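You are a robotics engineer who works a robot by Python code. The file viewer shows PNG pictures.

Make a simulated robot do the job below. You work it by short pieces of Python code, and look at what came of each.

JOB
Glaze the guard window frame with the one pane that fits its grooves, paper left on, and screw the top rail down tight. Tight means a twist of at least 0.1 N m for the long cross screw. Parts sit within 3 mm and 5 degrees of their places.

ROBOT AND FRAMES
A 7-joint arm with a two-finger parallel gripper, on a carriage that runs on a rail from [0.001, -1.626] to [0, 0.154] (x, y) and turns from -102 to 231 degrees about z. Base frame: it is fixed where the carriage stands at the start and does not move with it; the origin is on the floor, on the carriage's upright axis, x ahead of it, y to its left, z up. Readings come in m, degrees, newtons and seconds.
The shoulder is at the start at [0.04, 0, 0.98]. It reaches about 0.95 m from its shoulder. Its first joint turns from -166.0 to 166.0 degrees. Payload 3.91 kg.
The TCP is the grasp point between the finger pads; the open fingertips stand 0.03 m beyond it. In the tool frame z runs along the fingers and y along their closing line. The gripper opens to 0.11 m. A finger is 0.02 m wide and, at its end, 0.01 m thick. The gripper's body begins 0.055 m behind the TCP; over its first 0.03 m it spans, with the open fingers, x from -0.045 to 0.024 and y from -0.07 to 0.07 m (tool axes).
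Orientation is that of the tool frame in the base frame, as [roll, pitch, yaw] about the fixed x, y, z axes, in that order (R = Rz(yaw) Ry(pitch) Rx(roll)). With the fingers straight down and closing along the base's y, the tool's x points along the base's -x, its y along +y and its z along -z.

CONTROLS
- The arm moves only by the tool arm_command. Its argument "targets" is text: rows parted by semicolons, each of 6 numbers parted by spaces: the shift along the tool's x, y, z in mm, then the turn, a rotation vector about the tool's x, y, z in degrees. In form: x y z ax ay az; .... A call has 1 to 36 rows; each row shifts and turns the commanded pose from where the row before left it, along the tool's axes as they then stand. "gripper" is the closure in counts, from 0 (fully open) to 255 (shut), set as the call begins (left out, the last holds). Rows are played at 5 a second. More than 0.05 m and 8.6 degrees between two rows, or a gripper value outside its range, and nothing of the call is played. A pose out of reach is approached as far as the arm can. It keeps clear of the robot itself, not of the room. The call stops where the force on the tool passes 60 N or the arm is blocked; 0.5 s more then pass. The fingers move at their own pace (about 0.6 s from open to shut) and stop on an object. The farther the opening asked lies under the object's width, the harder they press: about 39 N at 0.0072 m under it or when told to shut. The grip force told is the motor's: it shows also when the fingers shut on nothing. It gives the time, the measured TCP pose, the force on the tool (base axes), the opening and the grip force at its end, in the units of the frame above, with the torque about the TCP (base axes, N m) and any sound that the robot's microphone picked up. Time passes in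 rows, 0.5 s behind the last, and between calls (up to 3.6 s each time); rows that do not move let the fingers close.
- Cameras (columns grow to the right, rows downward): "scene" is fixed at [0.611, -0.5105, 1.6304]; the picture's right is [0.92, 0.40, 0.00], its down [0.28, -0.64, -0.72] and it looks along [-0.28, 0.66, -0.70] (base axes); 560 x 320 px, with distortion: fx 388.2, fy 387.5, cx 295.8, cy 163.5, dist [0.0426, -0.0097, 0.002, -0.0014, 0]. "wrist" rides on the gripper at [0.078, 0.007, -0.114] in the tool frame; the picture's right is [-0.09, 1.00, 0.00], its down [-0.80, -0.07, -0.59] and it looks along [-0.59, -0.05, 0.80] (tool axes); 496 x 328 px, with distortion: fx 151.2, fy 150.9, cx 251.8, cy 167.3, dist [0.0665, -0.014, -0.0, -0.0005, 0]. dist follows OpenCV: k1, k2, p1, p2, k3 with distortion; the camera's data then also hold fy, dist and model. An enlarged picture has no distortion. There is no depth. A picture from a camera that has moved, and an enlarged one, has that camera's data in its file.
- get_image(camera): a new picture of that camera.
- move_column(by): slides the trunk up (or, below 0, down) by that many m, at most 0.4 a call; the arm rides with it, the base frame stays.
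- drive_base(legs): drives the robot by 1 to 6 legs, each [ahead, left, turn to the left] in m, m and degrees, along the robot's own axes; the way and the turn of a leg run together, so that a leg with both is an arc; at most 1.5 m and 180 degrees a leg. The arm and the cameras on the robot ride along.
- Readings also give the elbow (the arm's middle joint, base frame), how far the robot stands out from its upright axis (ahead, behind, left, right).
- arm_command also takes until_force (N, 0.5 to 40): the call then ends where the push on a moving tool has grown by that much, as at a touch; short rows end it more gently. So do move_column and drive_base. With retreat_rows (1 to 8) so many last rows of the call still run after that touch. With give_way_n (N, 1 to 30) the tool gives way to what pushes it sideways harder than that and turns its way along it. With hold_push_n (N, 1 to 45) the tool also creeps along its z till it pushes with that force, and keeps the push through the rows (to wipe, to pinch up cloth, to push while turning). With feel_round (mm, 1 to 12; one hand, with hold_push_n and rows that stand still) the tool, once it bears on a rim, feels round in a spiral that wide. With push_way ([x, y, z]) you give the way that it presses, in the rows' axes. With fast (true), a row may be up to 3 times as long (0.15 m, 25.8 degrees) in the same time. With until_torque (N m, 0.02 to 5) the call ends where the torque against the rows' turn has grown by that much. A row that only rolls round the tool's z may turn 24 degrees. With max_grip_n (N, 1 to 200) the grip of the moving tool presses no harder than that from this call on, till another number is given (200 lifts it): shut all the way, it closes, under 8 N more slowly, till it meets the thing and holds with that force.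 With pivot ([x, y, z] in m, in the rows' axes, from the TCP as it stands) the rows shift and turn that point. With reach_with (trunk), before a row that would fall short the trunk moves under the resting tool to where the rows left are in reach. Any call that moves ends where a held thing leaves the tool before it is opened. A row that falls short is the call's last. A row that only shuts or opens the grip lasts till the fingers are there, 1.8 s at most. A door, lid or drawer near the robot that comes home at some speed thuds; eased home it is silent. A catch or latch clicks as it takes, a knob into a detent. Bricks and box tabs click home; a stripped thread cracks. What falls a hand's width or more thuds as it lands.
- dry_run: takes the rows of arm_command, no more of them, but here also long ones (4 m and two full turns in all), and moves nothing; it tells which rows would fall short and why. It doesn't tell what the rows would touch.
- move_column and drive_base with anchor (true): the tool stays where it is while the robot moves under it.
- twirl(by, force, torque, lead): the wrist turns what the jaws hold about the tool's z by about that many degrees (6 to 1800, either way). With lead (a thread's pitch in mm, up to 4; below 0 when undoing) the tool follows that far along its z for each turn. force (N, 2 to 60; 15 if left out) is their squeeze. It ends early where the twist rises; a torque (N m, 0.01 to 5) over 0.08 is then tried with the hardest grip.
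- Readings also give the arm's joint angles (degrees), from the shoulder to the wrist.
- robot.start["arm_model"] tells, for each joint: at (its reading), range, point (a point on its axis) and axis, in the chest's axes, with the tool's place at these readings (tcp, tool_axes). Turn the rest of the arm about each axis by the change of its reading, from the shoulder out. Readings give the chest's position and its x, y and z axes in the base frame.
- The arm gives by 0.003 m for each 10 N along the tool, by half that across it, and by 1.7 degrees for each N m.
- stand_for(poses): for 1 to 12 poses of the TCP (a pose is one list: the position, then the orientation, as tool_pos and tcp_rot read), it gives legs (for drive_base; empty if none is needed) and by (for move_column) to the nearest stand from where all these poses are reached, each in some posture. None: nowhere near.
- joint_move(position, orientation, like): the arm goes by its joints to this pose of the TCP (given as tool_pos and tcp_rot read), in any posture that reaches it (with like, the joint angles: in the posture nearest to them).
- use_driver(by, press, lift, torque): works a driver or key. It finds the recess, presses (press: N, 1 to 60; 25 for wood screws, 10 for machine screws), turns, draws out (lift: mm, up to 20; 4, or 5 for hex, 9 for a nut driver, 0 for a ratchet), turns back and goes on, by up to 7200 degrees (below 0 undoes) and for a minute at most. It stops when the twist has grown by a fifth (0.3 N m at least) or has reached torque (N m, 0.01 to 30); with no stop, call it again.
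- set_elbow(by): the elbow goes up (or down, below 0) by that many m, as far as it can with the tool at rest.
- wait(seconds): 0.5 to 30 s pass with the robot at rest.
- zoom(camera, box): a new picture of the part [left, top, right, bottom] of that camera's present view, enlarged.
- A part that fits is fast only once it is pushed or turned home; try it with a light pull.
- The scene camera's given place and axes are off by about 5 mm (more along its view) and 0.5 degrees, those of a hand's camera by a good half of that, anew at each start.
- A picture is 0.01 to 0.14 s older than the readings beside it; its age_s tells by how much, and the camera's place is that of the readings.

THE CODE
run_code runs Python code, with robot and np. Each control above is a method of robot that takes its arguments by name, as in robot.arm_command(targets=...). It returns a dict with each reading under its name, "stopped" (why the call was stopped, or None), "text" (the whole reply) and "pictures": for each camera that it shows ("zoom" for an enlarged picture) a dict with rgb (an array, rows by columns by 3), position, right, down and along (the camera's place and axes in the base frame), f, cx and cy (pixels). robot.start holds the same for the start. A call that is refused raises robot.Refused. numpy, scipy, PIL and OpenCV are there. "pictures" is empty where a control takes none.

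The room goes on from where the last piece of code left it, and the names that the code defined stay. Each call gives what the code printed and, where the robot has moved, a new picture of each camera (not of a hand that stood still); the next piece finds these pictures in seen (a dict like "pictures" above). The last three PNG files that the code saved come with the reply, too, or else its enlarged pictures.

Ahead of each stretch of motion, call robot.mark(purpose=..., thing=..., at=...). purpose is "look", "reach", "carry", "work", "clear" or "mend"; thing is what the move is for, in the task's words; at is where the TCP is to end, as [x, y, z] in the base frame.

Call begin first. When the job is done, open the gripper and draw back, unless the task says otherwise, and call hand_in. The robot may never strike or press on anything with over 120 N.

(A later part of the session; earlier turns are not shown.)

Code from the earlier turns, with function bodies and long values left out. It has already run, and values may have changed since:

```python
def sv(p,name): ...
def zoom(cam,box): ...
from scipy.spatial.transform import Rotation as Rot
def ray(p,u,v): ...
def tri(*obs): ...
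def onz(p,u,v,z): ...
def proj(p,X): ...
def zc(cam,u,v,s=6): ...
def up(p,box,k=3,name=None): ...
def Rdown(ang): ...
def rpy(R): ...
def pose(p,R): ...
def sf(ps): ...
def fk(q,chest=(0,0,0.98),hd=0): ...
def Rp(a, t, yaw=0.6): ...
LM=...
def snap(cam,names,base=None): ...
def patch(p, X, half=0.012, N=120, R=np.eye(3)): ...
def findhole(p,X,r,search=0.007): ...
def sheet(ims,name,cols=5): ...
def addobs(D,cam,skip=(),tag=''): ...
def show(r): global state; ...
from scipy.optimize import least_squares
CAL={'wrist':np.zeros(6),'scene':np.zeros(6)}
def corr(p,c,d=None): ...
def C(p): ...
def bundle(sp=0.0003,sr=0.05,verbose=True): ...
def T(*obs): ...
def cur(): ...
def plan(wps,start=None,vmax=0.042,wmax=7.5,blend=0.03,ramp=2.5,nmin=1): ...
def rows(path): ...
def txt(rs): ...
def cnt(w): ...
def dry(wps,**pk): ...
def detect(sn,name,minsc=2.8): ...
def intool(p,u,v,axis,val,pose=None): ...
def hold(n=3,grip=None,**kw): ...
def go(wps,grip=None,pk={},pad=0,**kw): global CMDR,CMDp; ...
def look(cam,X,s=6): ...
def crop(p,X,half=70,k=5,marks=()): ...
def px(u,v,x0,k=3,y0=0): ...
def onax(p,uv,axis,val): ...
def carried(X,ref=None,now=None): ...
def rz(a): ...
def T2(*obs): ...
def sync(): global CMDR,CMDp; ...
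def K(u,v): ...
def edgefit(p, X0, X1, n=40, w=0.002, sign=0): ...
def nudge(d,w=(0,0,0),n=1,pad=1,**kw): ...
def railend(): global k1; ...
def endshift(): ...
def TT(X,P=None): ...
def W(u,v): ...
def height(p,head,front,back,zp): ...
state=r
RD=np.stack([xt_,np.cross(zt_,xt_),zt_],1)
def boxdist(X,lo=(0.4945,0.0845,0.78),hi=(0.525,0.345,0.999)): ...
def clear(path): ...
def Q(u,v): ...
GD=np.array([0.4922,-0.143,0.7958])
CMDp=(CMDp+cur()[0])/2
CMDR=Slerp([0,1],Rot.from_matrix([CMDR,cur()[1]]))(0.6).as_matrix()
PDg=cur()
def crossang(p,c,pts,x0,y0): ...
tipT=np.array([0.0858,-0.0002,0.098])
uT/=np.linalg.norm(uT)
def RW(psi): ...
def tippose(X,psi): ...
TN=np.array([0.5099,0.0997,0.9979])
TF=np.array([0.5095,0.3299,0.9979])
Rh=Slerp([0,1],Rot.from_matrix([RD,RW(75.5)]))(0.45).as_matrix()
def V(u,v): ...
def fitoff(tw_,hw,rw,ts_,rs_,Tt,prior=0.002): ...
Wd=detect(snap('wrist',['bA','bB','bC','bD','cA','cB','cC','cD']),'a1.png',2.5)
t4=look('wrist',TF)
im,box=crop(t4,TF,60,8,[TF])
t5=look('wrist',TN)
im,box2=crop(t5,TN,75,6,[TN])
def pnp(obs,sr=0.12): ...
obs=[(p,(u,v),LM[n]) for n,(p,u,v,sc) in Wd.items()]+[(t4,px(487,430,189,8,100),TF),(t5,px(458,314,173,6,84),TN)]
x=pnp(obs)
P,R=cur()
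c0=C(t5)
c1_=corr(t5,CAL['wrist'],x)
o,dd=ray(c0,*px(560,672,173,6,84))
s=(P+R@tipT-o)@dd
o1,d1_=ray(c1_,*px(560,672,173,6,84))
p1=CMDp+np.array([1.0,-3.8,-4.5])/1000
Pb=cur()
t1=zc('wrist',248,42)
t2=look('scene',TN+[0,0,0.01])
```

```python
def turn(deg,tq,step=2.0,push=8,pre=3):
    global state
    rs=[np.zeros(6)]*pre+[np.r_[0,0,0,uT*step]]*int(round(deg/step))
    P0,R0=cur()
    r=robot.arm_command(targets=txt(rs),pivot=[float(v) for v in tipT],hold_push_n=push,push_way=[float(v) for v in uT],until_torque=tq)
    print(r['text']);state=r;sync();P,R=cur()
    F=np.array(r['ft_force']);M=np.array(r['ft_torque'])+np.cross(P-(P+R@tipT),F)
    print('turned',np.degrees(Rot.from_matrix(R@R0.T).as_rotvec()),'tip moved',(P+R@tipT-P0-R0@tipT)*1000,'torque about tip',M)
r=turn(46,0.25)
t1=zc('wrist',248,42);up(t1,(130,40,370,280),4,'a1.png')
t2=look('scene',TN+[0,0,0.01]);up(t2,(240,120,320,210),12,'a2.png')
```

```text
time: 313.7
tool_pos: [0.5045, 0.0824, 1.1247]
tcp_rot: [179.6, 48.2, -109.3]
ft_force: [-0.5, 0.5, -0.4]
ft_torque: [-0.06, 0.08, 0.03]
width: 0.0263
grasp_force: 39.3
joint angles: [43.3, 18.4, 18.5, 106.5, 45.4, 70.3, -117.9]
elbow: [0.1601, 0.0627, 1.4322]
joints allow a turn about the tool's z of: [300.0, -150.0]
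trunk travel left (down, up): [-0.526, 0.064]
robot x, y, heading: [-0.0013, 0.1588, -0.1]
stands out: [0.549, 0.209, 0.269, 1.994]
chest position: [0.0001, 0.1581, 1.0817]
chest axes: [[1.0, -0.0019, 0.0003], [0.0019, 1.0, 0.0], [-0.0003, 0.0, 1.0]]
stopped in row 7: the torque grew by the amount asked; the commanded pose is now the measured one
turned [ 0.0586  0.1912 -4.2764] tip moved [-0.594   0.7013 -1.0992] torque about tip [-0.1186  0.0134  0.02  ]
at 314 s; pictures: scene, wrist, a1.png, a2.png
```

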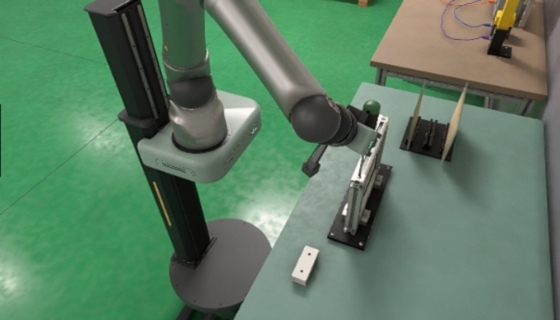

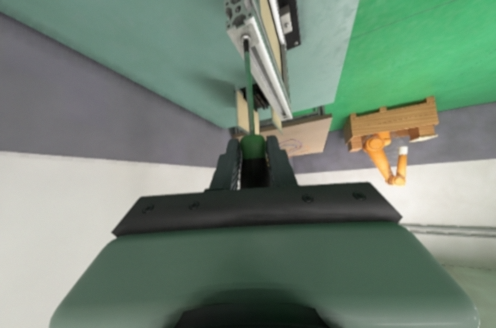

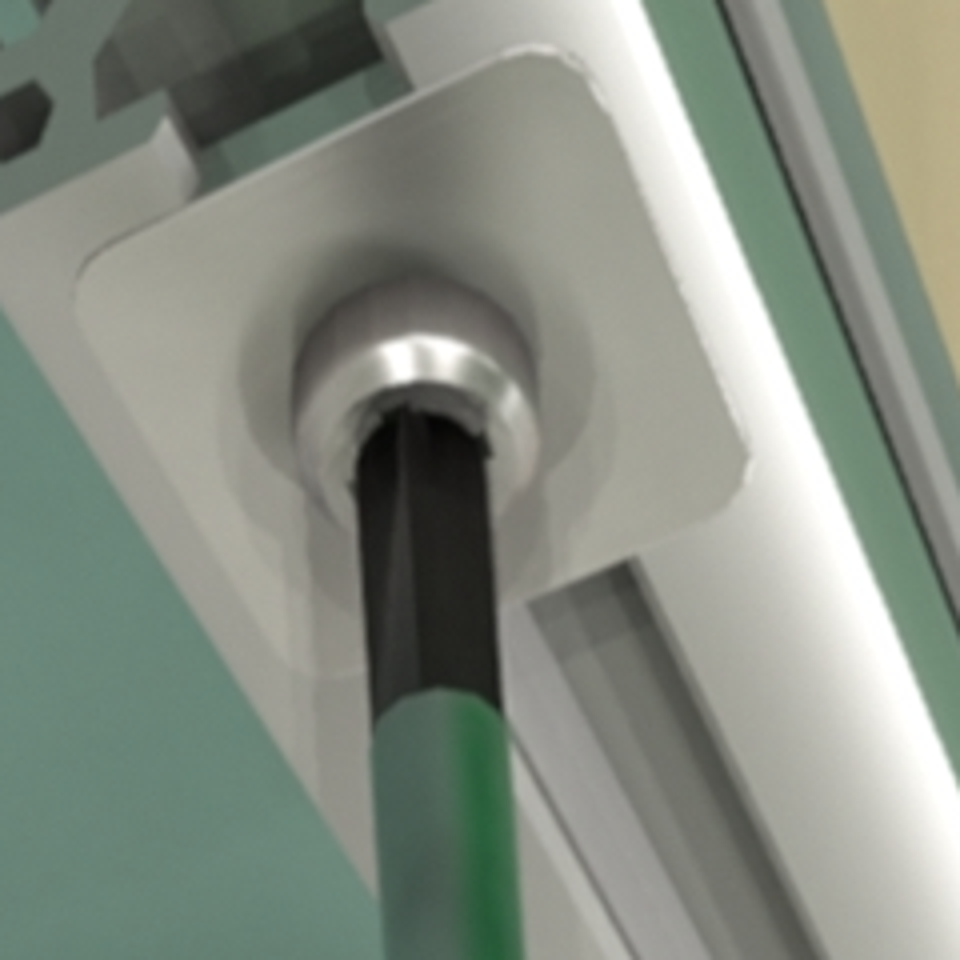

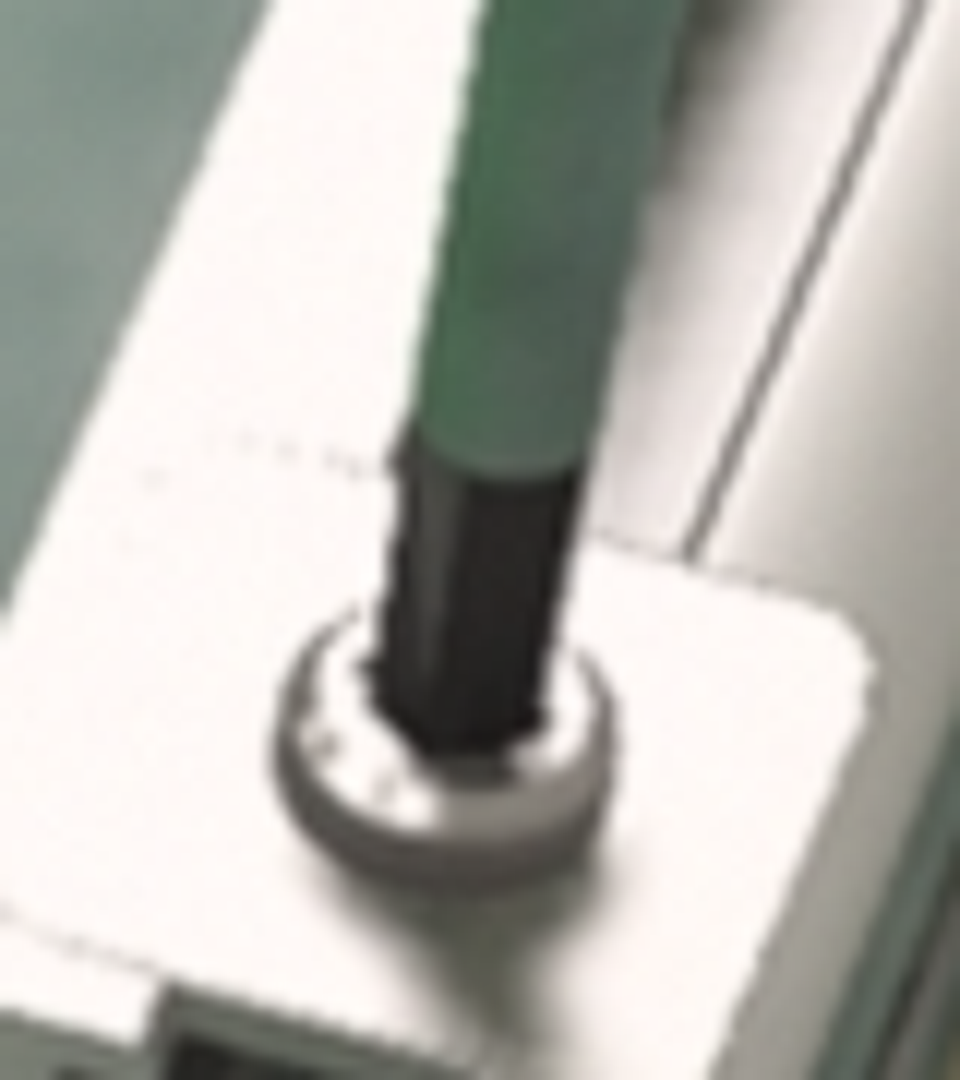

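```python
r=turn(7.5,0.45,step=1.5,pre=4)
t1=zc('wrist',248,42);up(t1,(130,40,370,280),4,'a1.png')
t2=look('scene',TN+[0,0,0.01]);up(t2,(240,120,320,210),12,'a2.png')
```

```text
time: 316.7
tool_pos: [0.5021, 0.0833, 1.1248]
tcp_rot: [179.6, 48.4, -116.0]
ft_force: [-2.5, -0.5, 9.0]
ft_torque: [0.11, 0.16, 0.34]
width: 0.0263
grasp_force: 38.6
joint angles: [43.7, 15.8, 18.1, 110.3, 49.0, 65.9, -116.2]
elbow: [0.1465, 0.0703, 1.4384]
joints allow a turn about the tool's z of: [290.0, -60.0]
trunk travel left (down, up): [-0.526, 0.064]
robot x, y, heading: [-0.0012, 0.1588, -0.1]
stands out: [0.542, 0.209, 0.268, 1.994]
chest position: [0.0004, 0.1577, 1.0802]
chest axes: [[1.0, -0.0019, 0.0004], [0.0019, 1.0, 0.0], [-0.0004, 0.0, 1.0]]
turned [ 0.1847 -0.0771 -6.7   ] tip moved [-0.469   0.6436  0.1562] torque about tip [ 0.0407 -0.1026  0.3062]
at 317 s; pictures: scene, wrist, a1.png, a2.png
```

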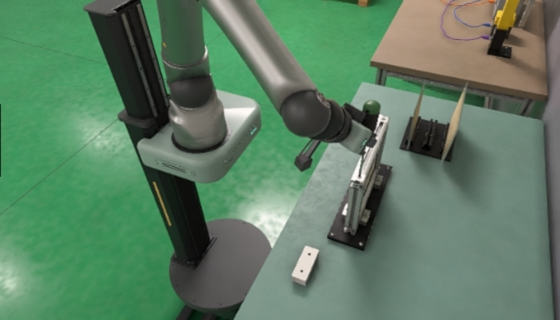

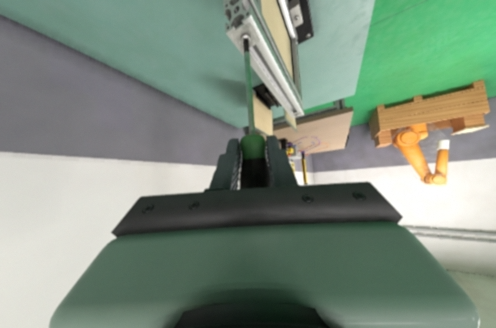

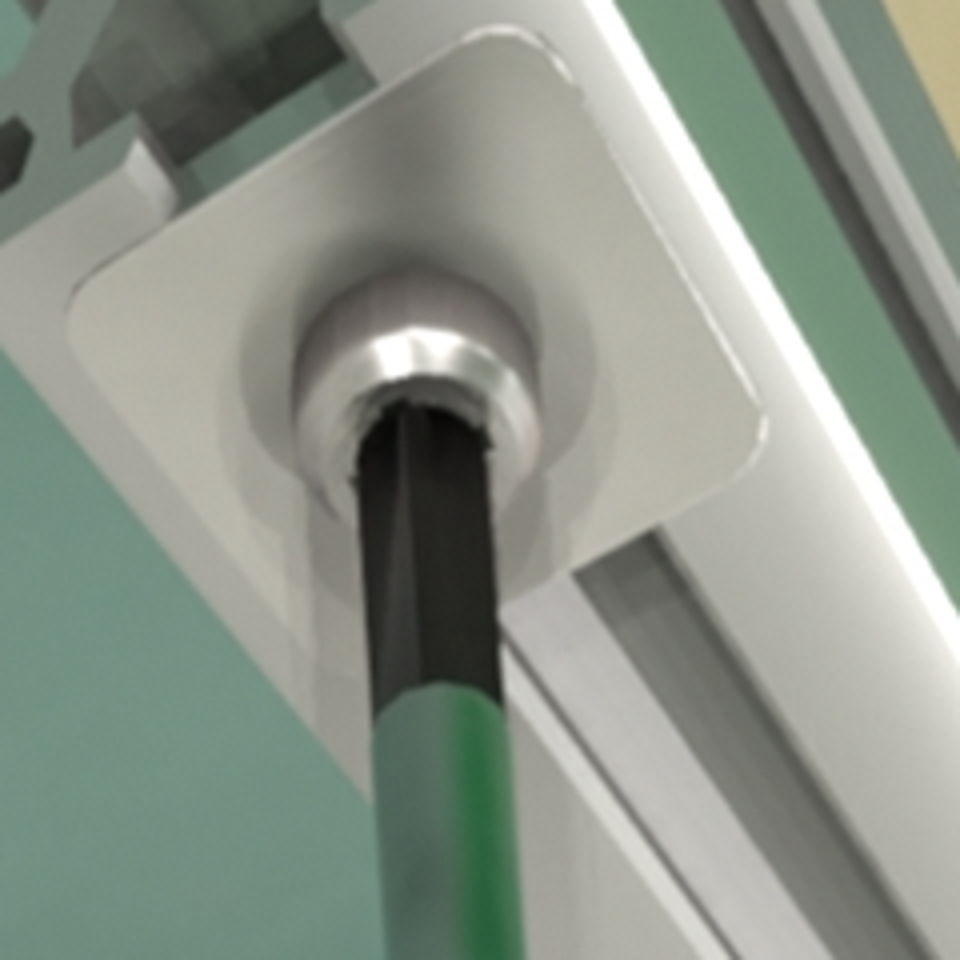

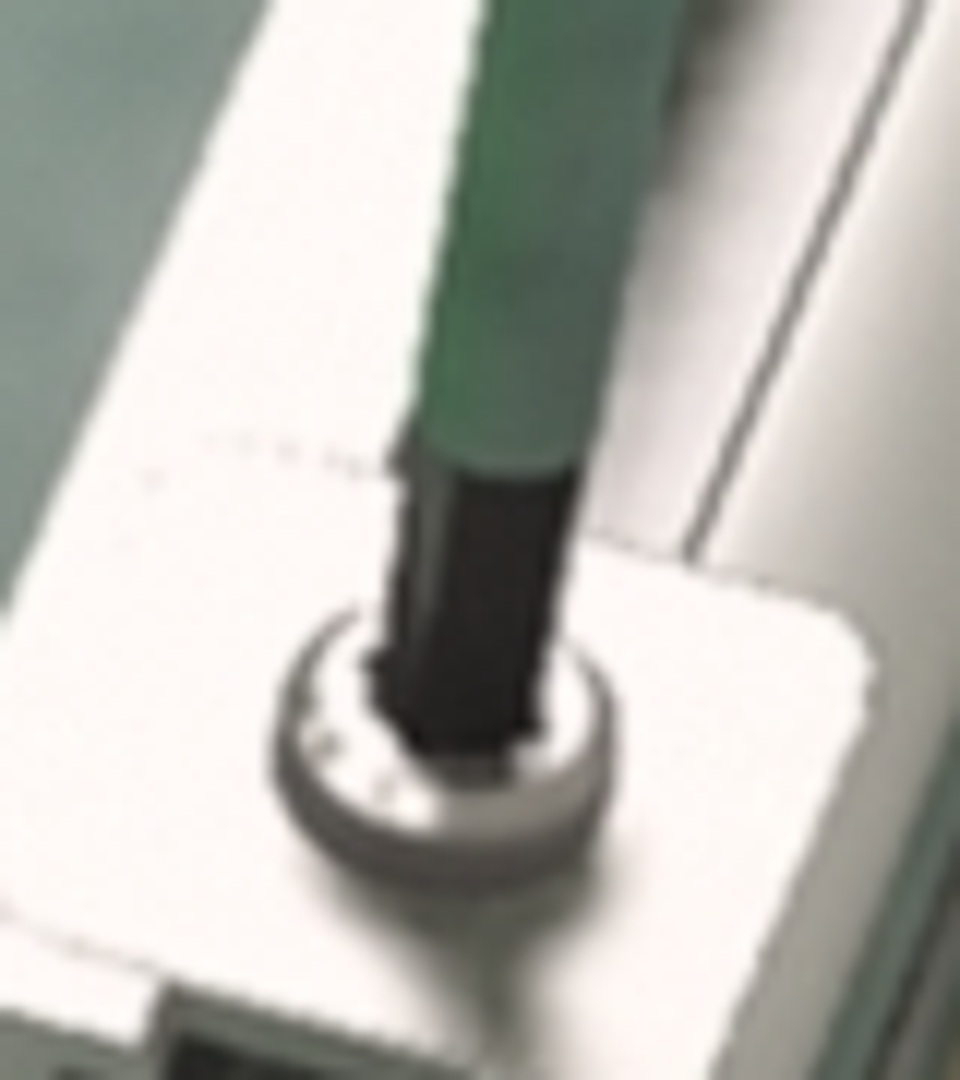

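```python
P,R=cur();eng=P+R@tipT-TN;print('model tip - head when engaged',eng*1000)
CMDp=CMDp+[0,0,-0.002]
offF=np.array([eng[0]*0.6,eng[1]*0.8,0])
wps=[(CMDp+[0,0,0.028],CMDR),tippose(TF+offF+[0,-0.02,0.028],88),tippose(TF+offF+[0,0,0.022],90),tippose(TF+offF+[0,0,0.005],90)]
pk=dict(vmax=0.03,wmax=6,blend=0.012,ramp=3)
path=plan(wps,start=(CMDp,CMDR),**pk);print(np.array([p+R@tipT for p,R in path]));print(clear(path),robot.dry_run(targets=txt(rows(path)))['text'])
```

```text
model tip - head when engaged [-1.0816 -1.5207 -2.3252]
[[0.5088 0.0982 0.9936]
 [0.5088 0.0982 0.9982]
 [0.5088 0.0983 1.0118]
 [0.5088 0.1116 1.0219]
 [0.5089 0.1394 1.0224]
 [0.5089 0.1671 1.023 ]
 [0.5089 0.1948 1.0236]
 [0.5089 0.2225 1.0241]
 [0.5089 0.2501 1.0247]
 [0.5089 0.2777 1.0253]
 [0.5089 0.3052 1.0253]
 [0.5089 0.325  1.0185]
 [0.5089 0.3287 1.0075]
 [0.5089 0.3287 1.0029]]
{'ball': 228, 'flange': 178, 'cam': 126, 'box': 174, 'b+': 153, 'b-': 152, 'tip': 111} every row is in reach
at 317 s; pictures: scene, wrist
```

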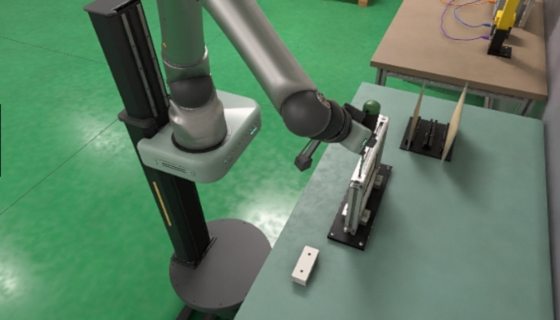

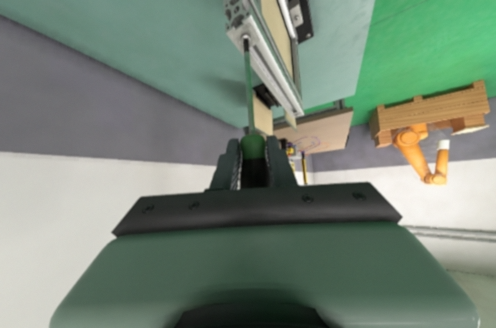

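```python
robot.mark(purpose='carry',thing='the screwdriver, onto the second screw',at=[float(v) for v in tippose(TF,90)[0]])
r=go(wps,pk=pk,pad=1)
t1=zc('wrist',248,42);up(t1,(130,40,370,280),4,'a1.png')
t2=look('scene',TF+[0,0,0.01]);up(t2,(240,120,320,210),12,'a2.png')
```

```text
{'time': 319.6, 'stopped': None, 'tool_pos': [0.51, 0.3121, 1.1302], 'tcp_rot': [-179.4, 47.9, -90.4], 'ft_force': [0.5, -0.3, -1.4], 'ft_torque': [-0.03, 0.02, -0.01], 'width': 0.0263, 'grasp_force': 39.2, 'joint angles': [24.5, 18.9, 29.9, 106.6, 45.3, 61.2, -110.0]}
rows 14 err mm [ 1.8231 -0.7236 -1.9814] deg [-0.2962 -0.1899 -0.8468]
at 320 s; pictures: scene, wrist, a1.png, a2.png
```

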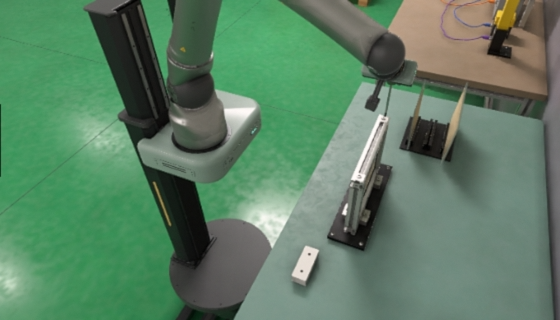

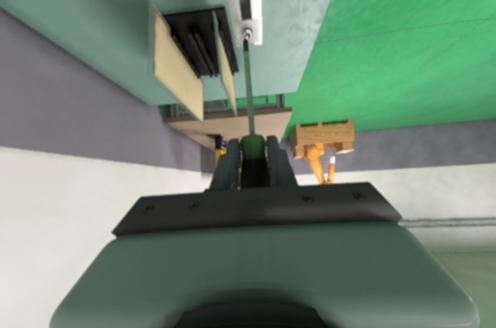

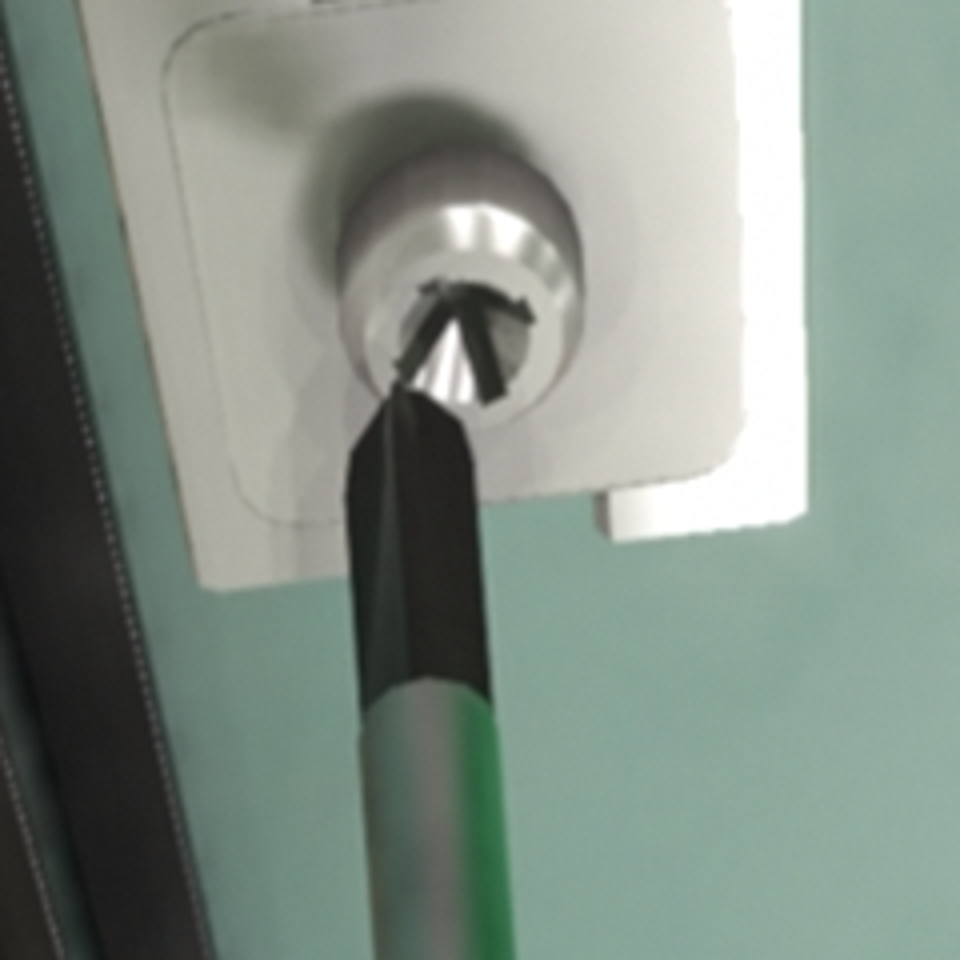

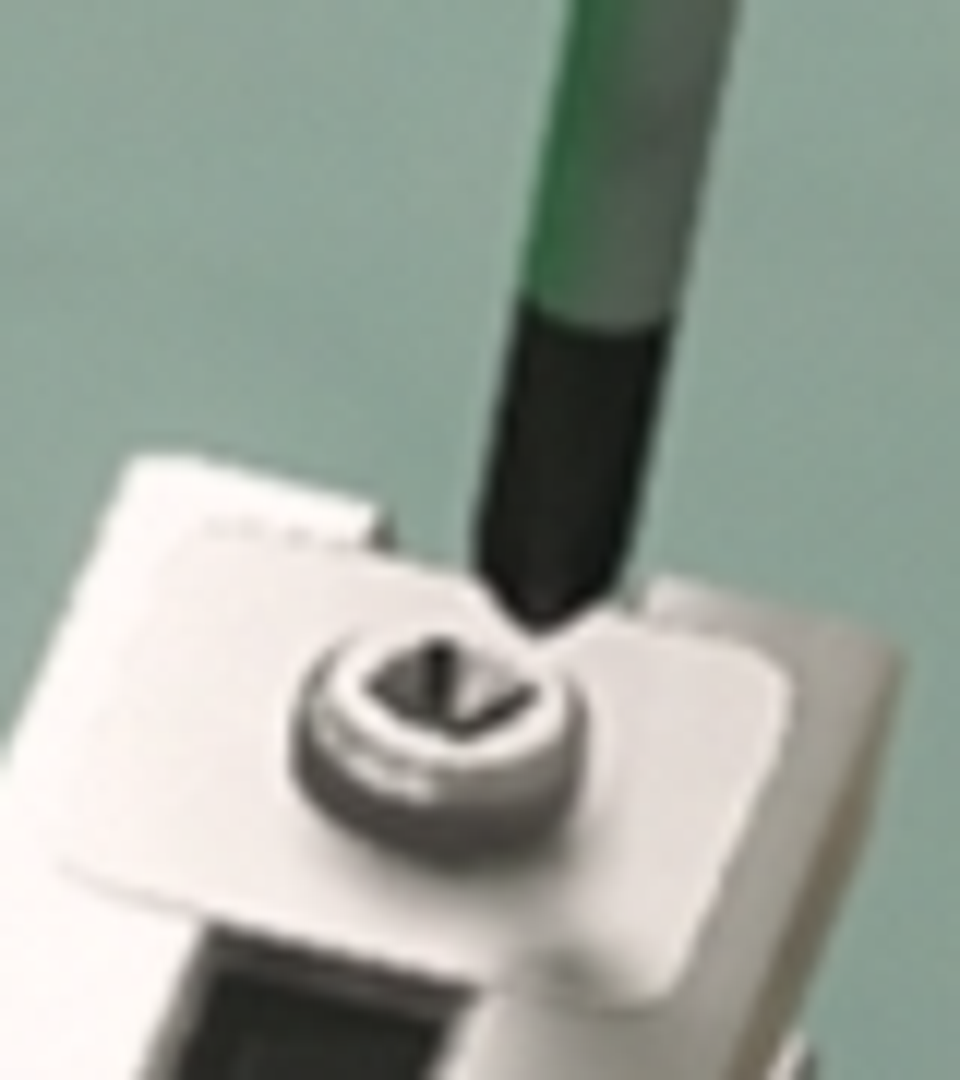

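```python
def K2(u,v):return px(u,v,240,12,120)
P,R=cur();mt=P+R@tipT;print('model tip - head',(mt-TF)*1000)
hs=onax(t2,K2(452,688),2,TF[2]);hw=onax(t1,W(465,342),2,TF[2]);print('head by scene',hs,'by wrist',hw)
for dz in (2,3,4,5,6):
    a=onax(t2,K2(541,620),2,TF[2]+dz/1000)-hs;b=onax(t1,W(406,403),2,TF[2]+dz/1000)-hw;print(dz,'scene',a*1000,'wrist',b*1000)
print('cross',[round(float(np.degrees(np.arctan2(*(onax(t1,W(*q),2,TF[2])-hw)[[1,0]]))%90),1) for q in ((400,372),(432,286),(531,313),(497,401))])
print('psi',np.degrees(np.arctan2(R[1,2],R[0,2])),'shaft',R@uT)
```

```text
model tip - head [ 1.8322 -2.6234  2.9417]
head by scene [0.5095 0.3302 0.9979] by wrist [0.5108 0.3276 0.9979]
2 scene [2.3935 2.6568 2.    ] wrist [2.7755 0.53   2.    ]
3 scene [2.5543 1.3193 3.    ] wrist [ 2.7114 -0.4835  3.    ]
4 scene [ 2.7151 -0.0182  4.    ] wrist [ 2.6473 -1.4971  4.    ]
5 scene [ 2.8758 -1.3557  5.    ] wrist [ 2.5832 -2.5106  5.    ]
6 scene [ 3.0366 -2.6932  6.    ] wrist [ 2.5191 -3.5242  6.    ]
cross [19.0, 22.3, 17.9, 20.4]
psi 88.79137246559604 shaft [ 0.0033 -0.0052 -1.    ]
at 320 s; pictures: none, as the robot has not moved
```

```python
robot.mark(purpose='work',thing='the second screw: tighten it with the screwdriver',at=[float(v) for v in tippose(TF-[0,0,0.003],85)[0]])
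tc=CMDp+CMDR@tipT;Rn=rz(6)@CMDR;t1_=tc+np.array([-2.7,-0.4,0])/1000
r=go([(t1_-Rn@tipT,Rn)],pk=dict(wmax=3,ramp=1))
t1=zc('wrist',248,42);up(t1,(130,40,370,280),4,'a3.png')
r=go([(CMDp+[0,0,-0.009],CMDR)],pk=dict(vmax=0.0015,ramp=1),until_force=4)
P,R=cur();print('model tip - head',(P+R@tipT-TF)*1000)
t1=zc('wrist',248,42);up(t1,(130,40,370,280),4,'a1.png')
t2=look('scene',TF+[0,0,0.01]);up(t2,(240,120,320,210),12,'a2.png')
```

```text
{'time': 320.7, 'stopped': None, 'tool_pos': [0.5102, 0.3117, 1.1312], 'tcp_rot': [-179.4, 47.9, -84.2], 'ft_force': [-0.1, -0.2, -0.8], 'ft_torque': [0.03, -0.01, 0.01], 'width': 0.0263, 'grasp_force': 38.6, 'joint angles': [24.0, 21.2, 30.2, 103.5, 41.9, 65.4, -111.6]}
rows 3 err mm [ 3.0616 -0.74   -0.9814] deg [-0.2743 -0.2203 -0.6468]
{'time': 322.5, 'stopped': "stopped in row 6: the force on the tool changed by as much as was asked; the commanded pose now lies on the row's line, as far along as the tool got", 'tool_pos': [0.5111, 0.3118, 1.1237], 'tcp_rot': [-179.4, 47.8, -84.4], 'ft_force': [0.1, 0.2, -0.3], 'ft_torque': [0.02, 0.0, 0.01], 'width': 0.0263, 'grasp_force': 38.8, 'joint angles': [24.0, 21.6, 30.2, 104.0, 42.0, 64.8, -112.1]}
time: 322.5
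tool_pos: [0.5111, 0.3118, 1.1237]
tcp_rot: [-179.4, 47.8, -84.4]
ft_force: [0.1, 0.2, -0.3]
ft_torque: [0.02, 0.0, 0.01]
width: 0.0263
grasp_force: 38.8
joint angles: [24.0, 21.6, 30.2, 104.0, 42.0, 64.8, -112.1]
elbow: [0.2025, 0.1053, 1.4224]
joints allow a turn about the tool's z of: [290.0, -140.0]
trunk travel left (down, up): [-0.527, 0.063]
robot x, y, heading: [-0.0012, 0.1588, -0.1]
stands out: [0.575, 0.209, 0.269, 1.994]
chest position: [0.0009, 0.1578, 1.0801]
chest axes: [[1.0, -0.0019, 0.0], [0.0019, 1.0, 0.0], [0.0, 0.0, 1.0]]
stopped in row 6: the force on the tool changed by as much as was asked; the commanded pose now lies on the row's line, as far along as the tool got
rows 7 err mm [ 3.9616 -0.64    0.5186] deg [-0.3741 -0.2303 -0.8466]
model tip - head [ 1.3606 -3.092  -3.5846]
at 322 s; pictures: scene, wrist, a3.png, a1.png, a2.png
```

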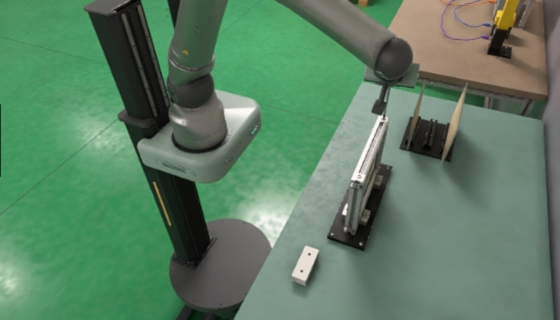

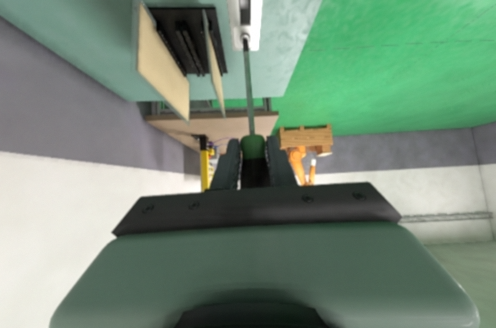

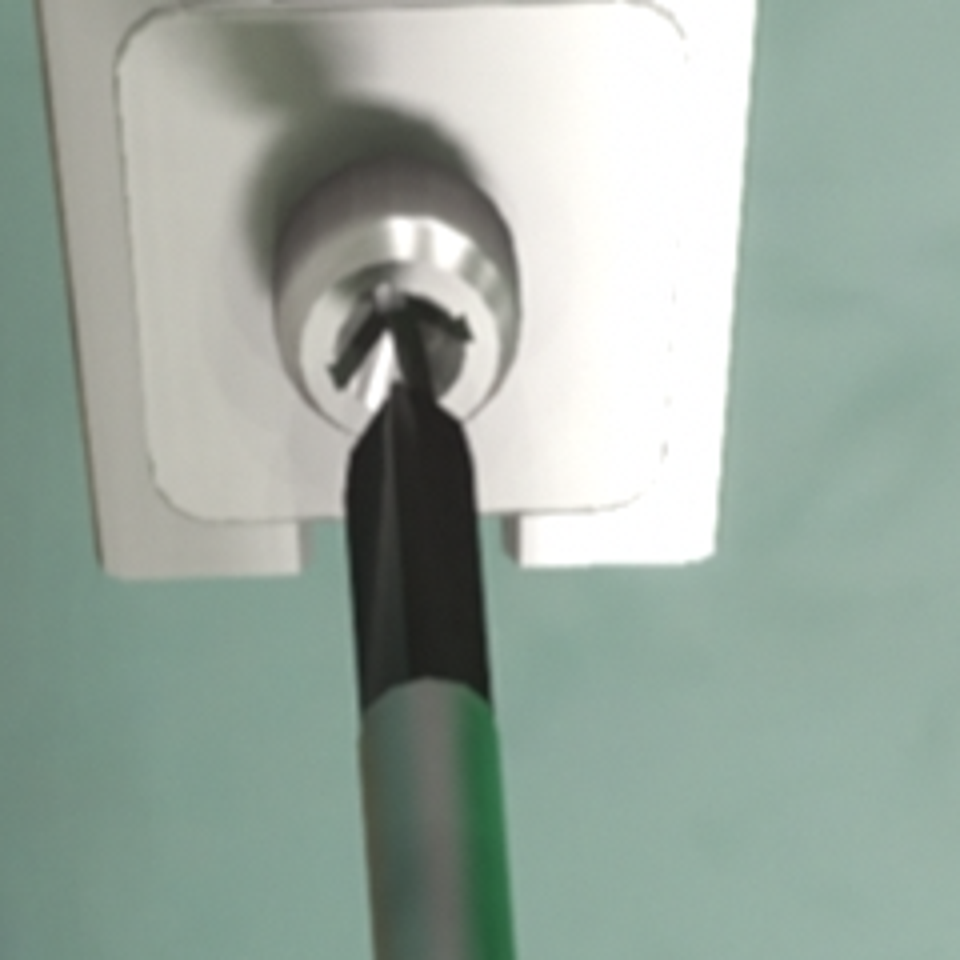

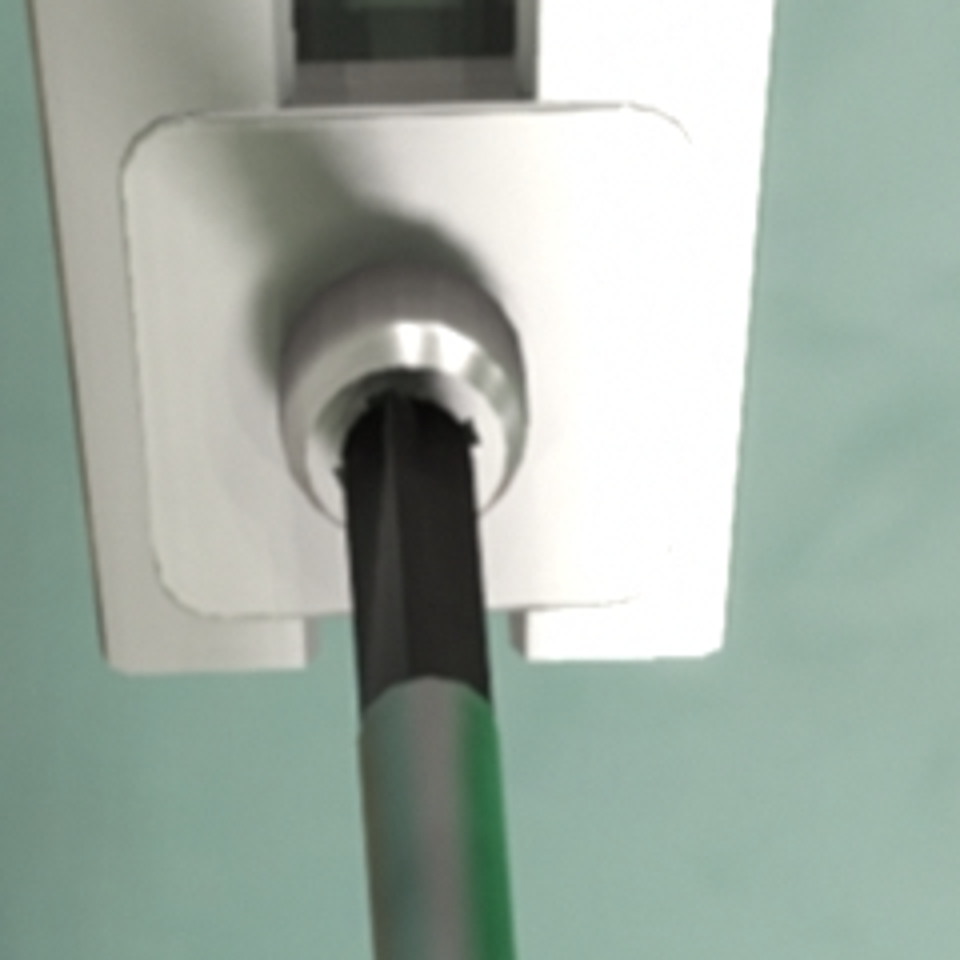

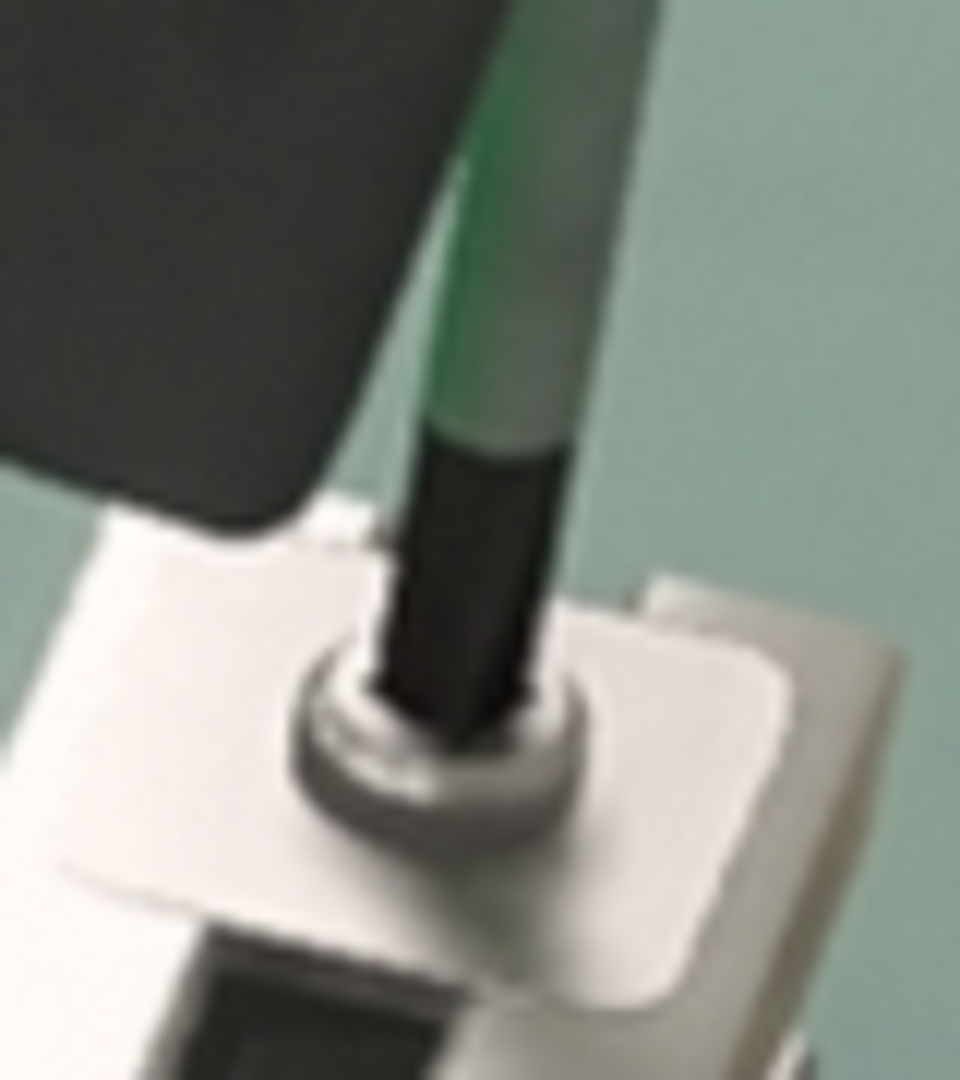

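```python
r=turn(12,0.42,step=1.5,pre=4)
t1=zc('wrist',248,42);up(t1,(130,40,370,280),4,'a1.png')
t2=look('scene',TF+[0,0,0.01]);up(t2,(240,120,320,210),12,'a2.png')
```

```text
time: 327.1
tool_pos: [0.507, 0.313, 1.1246]
tcp_rot: [-179.5, 48.1, -95.6]
ft_force: [0.2, 0.7, 7.3]
ft_torque: [0.13, 0.03, 0.38]
width: 0.0262
grasp_force: 38.9
joint angles: [25.0, 16.9, 29.9, 110.3, 48.6, 56.9, -109.5]
elbow: [0.1773, 0.1158, 1.438]
joints allow a turn about the tool's z of: [280.0, -150.0]
trunk travel left (down, up): [-0.527, 0.063]
robot x, y, heading: [-0.0012, 0.1588, -0.1]
stands out: [0.559, 0.209, 0.269, 1.994]
chest position: [0.0006, 0.1578, 1.0802]
chest axes: [[1.0, -0.0019, 0.0003], [0.0019, 1.0, 0.0], [-0.0003, 0.0, 1.0]]
turned [  0.3005   0.0671 -11.1257] tip moved [-1.2844  1.6529  0.9788] torque about tip [-0.0734  0.0747  0.3813]
at 327 s; pictures: scene, wrist, a1.png, a2.png
```

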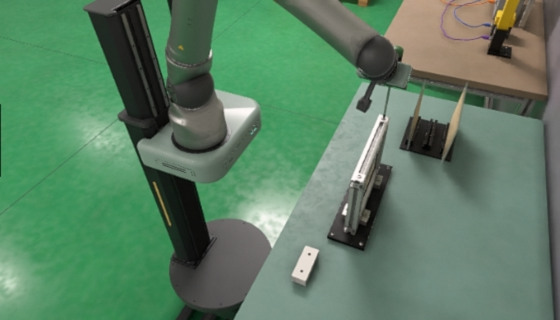

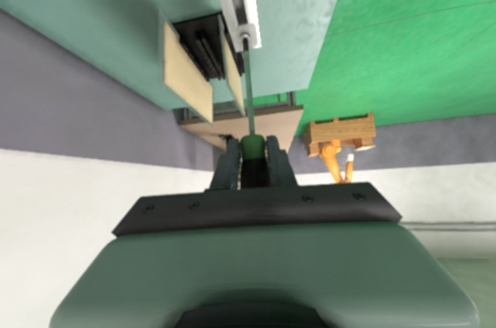

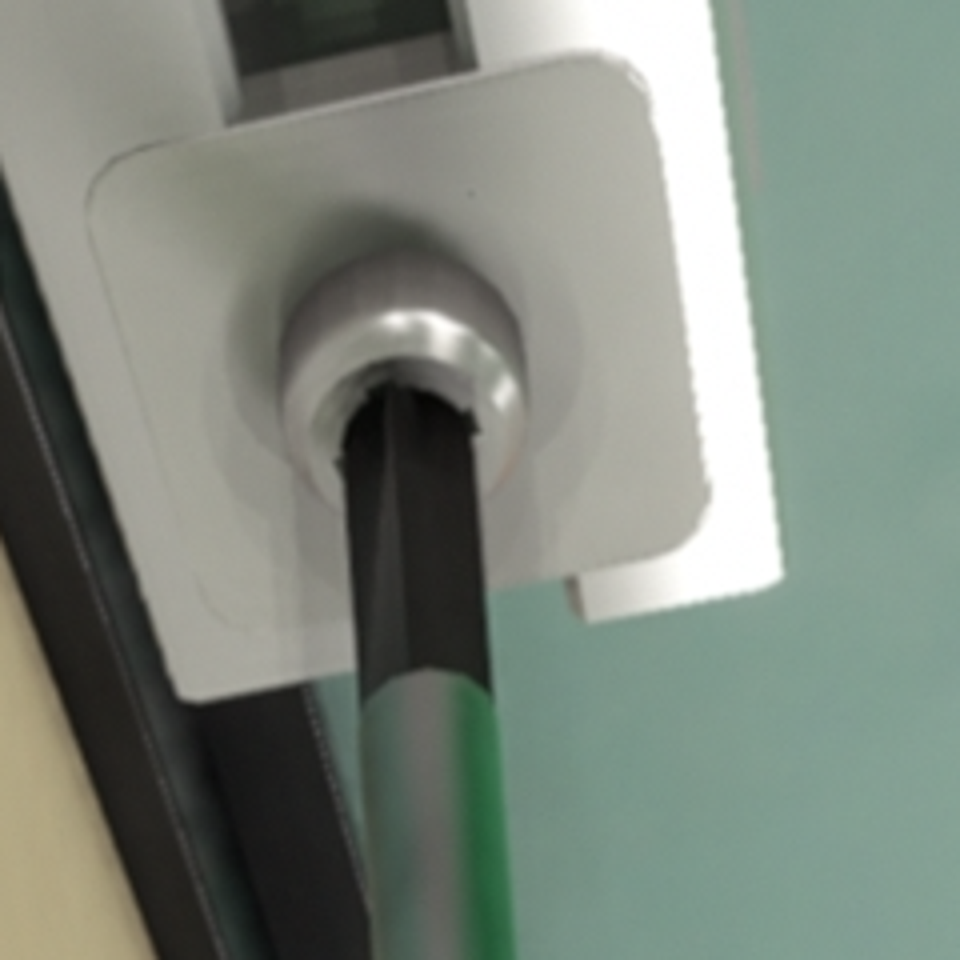

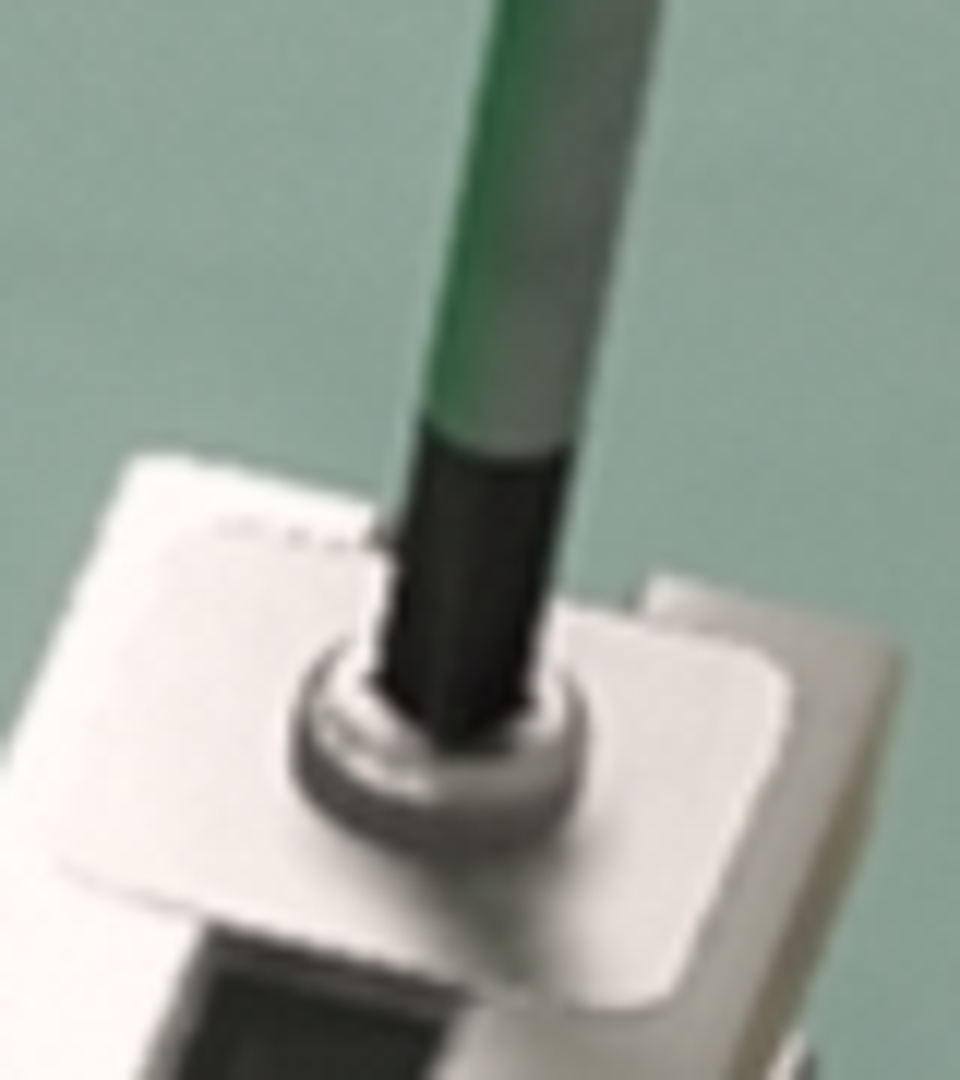

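```python
CMDp=CMDp+[0,0,-0.002];CMDR=rz(-0.7)@CMDR
PB,RBk=PDg[0]+[0,0,0.001],RD
wps=[(CMDp+[0,0,0.035],CMDR),tippose([0.51,0.04,1.04],82),([0.50,-0.07,1.06],Rh),(PB+[0,0,0.09],RBk),(PB+[0,0,0.014],RBk)]
pk=dict(vmax=0.038,wmax=7,blend=0.018,ramp=3)
path=plan(wps,start=(CMDp,CMDR),**pk);tp=np.array([p+R@tipT for p,R in path]);c=clear(path)
print(len(path),c,'tip clearance',min(boxdist(x) for x in tp[3:]));dr=robot.dry_run(targets=txt(rows(path)))['text'];print(dr)
if min(c.values())>=20 and 'every row' in dr and min(boxdist(x) for x in tp[3:])>0.015:
    robot.mark(purpose='carry',thing='the screwdriver, back to its place on the bench',at=[float(v) for v in PB])
    r=go(wps,pk=pk,pad=1)
    q3=look('scene',GD,6);up(q3,(140,30,420,318),3,'a2.png')
```

```text
27 {'ball': 47, 'flange': 87, 'cam': 117, 'box': 105, 'b+': 130, 'b-': 138, 'tip': 110} tip clearance 0.030172776896222442
every row is in reach
{'time': 332.6, 'stopped': None, 'tool_pos': [0.4928, -0.1322, 0.8264], 'tcp_rot': [-180.0, -38.4, -96.1], 'ft_force': [0.2, 0.8, -1.1], 'ft_torque': [-0.01, 0.03, 0.02], 'width': 0.0262, 'grasp_force': 39.0, 'joint angles': [0.3, 52.3, -23.9, 106.8, -49.6, 25.5, -52.7]}
rows 27 err mm [ 0.  -2.5 -1.1] deg [-0.3878  0.0414 -0.0281]
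at 333 s; pictures: scene, wrist, a2.png
```

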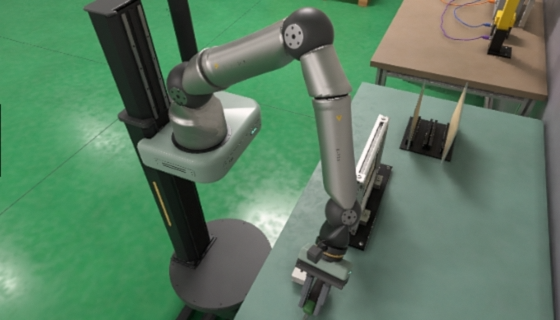

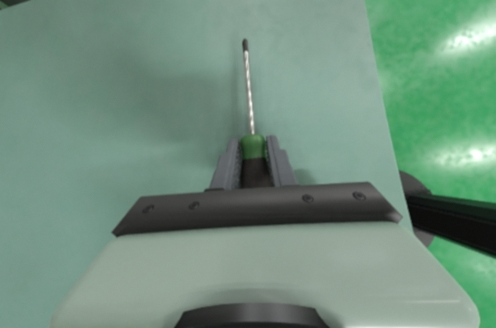

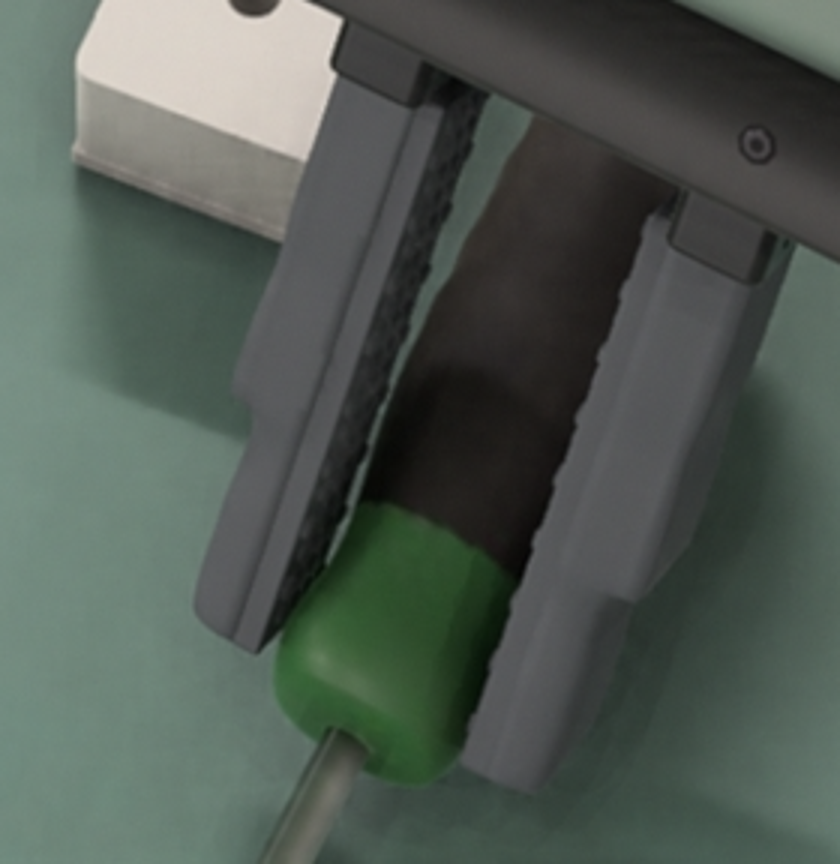

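```python
r=go([(CMDp+[0,0.002,-0.017],CMDR)],pk=dict(vmax=0.0025,ramp=1),until_force=2.5)
if cur()[0][2]<0.815:
    robot.mark(purpose='clear',thing='the screwdriver, back on the bench',at=[0.47,-0.13,1.06])
    r=hold(3,cnt(0.046))
q3=look('scene',GD,6);up(q3,(140,30,420,318),3,'a2.png')
```

```text
{'time': 334.8, 'stopped': "stopped in row 8: the force on the tool changed by as much as was asked; the commanded pose now lies on the row's line, as far along as the tool got", 'tool_pos': [0.4923, -0.1296, 0.8149], 'tcp_rot': [180.0, -38.3, -96.2], 'ft_force': [0.1, -0.6, -0.8], 'ft_torque': [0.04, -0.03, 0.02], 'width': 0.0262, 'grasp_force': 38.8, 'joint angles': [-0.1, 54.2, -24.1, 106.2, -49.7, 24.7, -51.4]}
time: 334.8
tool_pos: [0.4923, -0.1296, 0.8149]
tcp_rot: [180.0, -38.3, -96.2]
ft_force: [0.1, -0.6, -0.8]
ft_torque: [0.04, -0.03, 0.02]
width: 0.0262
grasp_force: 38.8
joint angles: [-0.1, 54.2, -24.1, 106.2, -49.7, 24.7, -51.4]
elbow: [0.3681, 0.1413, 1.276]
joints allow a turn about the tool's z of: [320.0, -130.0]
trunk travel left (down, up): [-0.526, 0.064]
robot x, y, heading: [-0.0012, 0.1588, -0.1]
stands out: [0.565, 0.209, 0.269, 1.994]
chest position: [0.0009, 0.1578, 1.0802]
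chest axes: [[1.0, -0.0019, 0.0], [0.0019, 1.0, 0.0], [0.0, 0.0, 1.0]]
stopped in row 8: the force on the tool changed by as much as was asked; the commanded pose now lies on the row's line, as far along as the tool got
rows 8 err mm [-0.5 -1.9  4.4] deg [-0.2884  0.031  -0.1281]
{'time': 335.8, 'stopped': None, 'tool_pos': [0.4923, -0.1296, 0.8149], 'tcp_rot': [180.0, -38.3, -96.2], 'ft_force': [0.3, 0.4, -0.7], 'ft_torque': [0.03, -0.03, 0.01], 'width': 0.0462, 'grasp_force': 0.1, 'joint angles': [-0.1, 54.2, -24.1, 106.2, -49.7, 24.7, -51.4]}
meas-cmd [0. 0. 0.] [0. 0. 0.]
at 336 s; pictures: scene, wrist, a2.png
```

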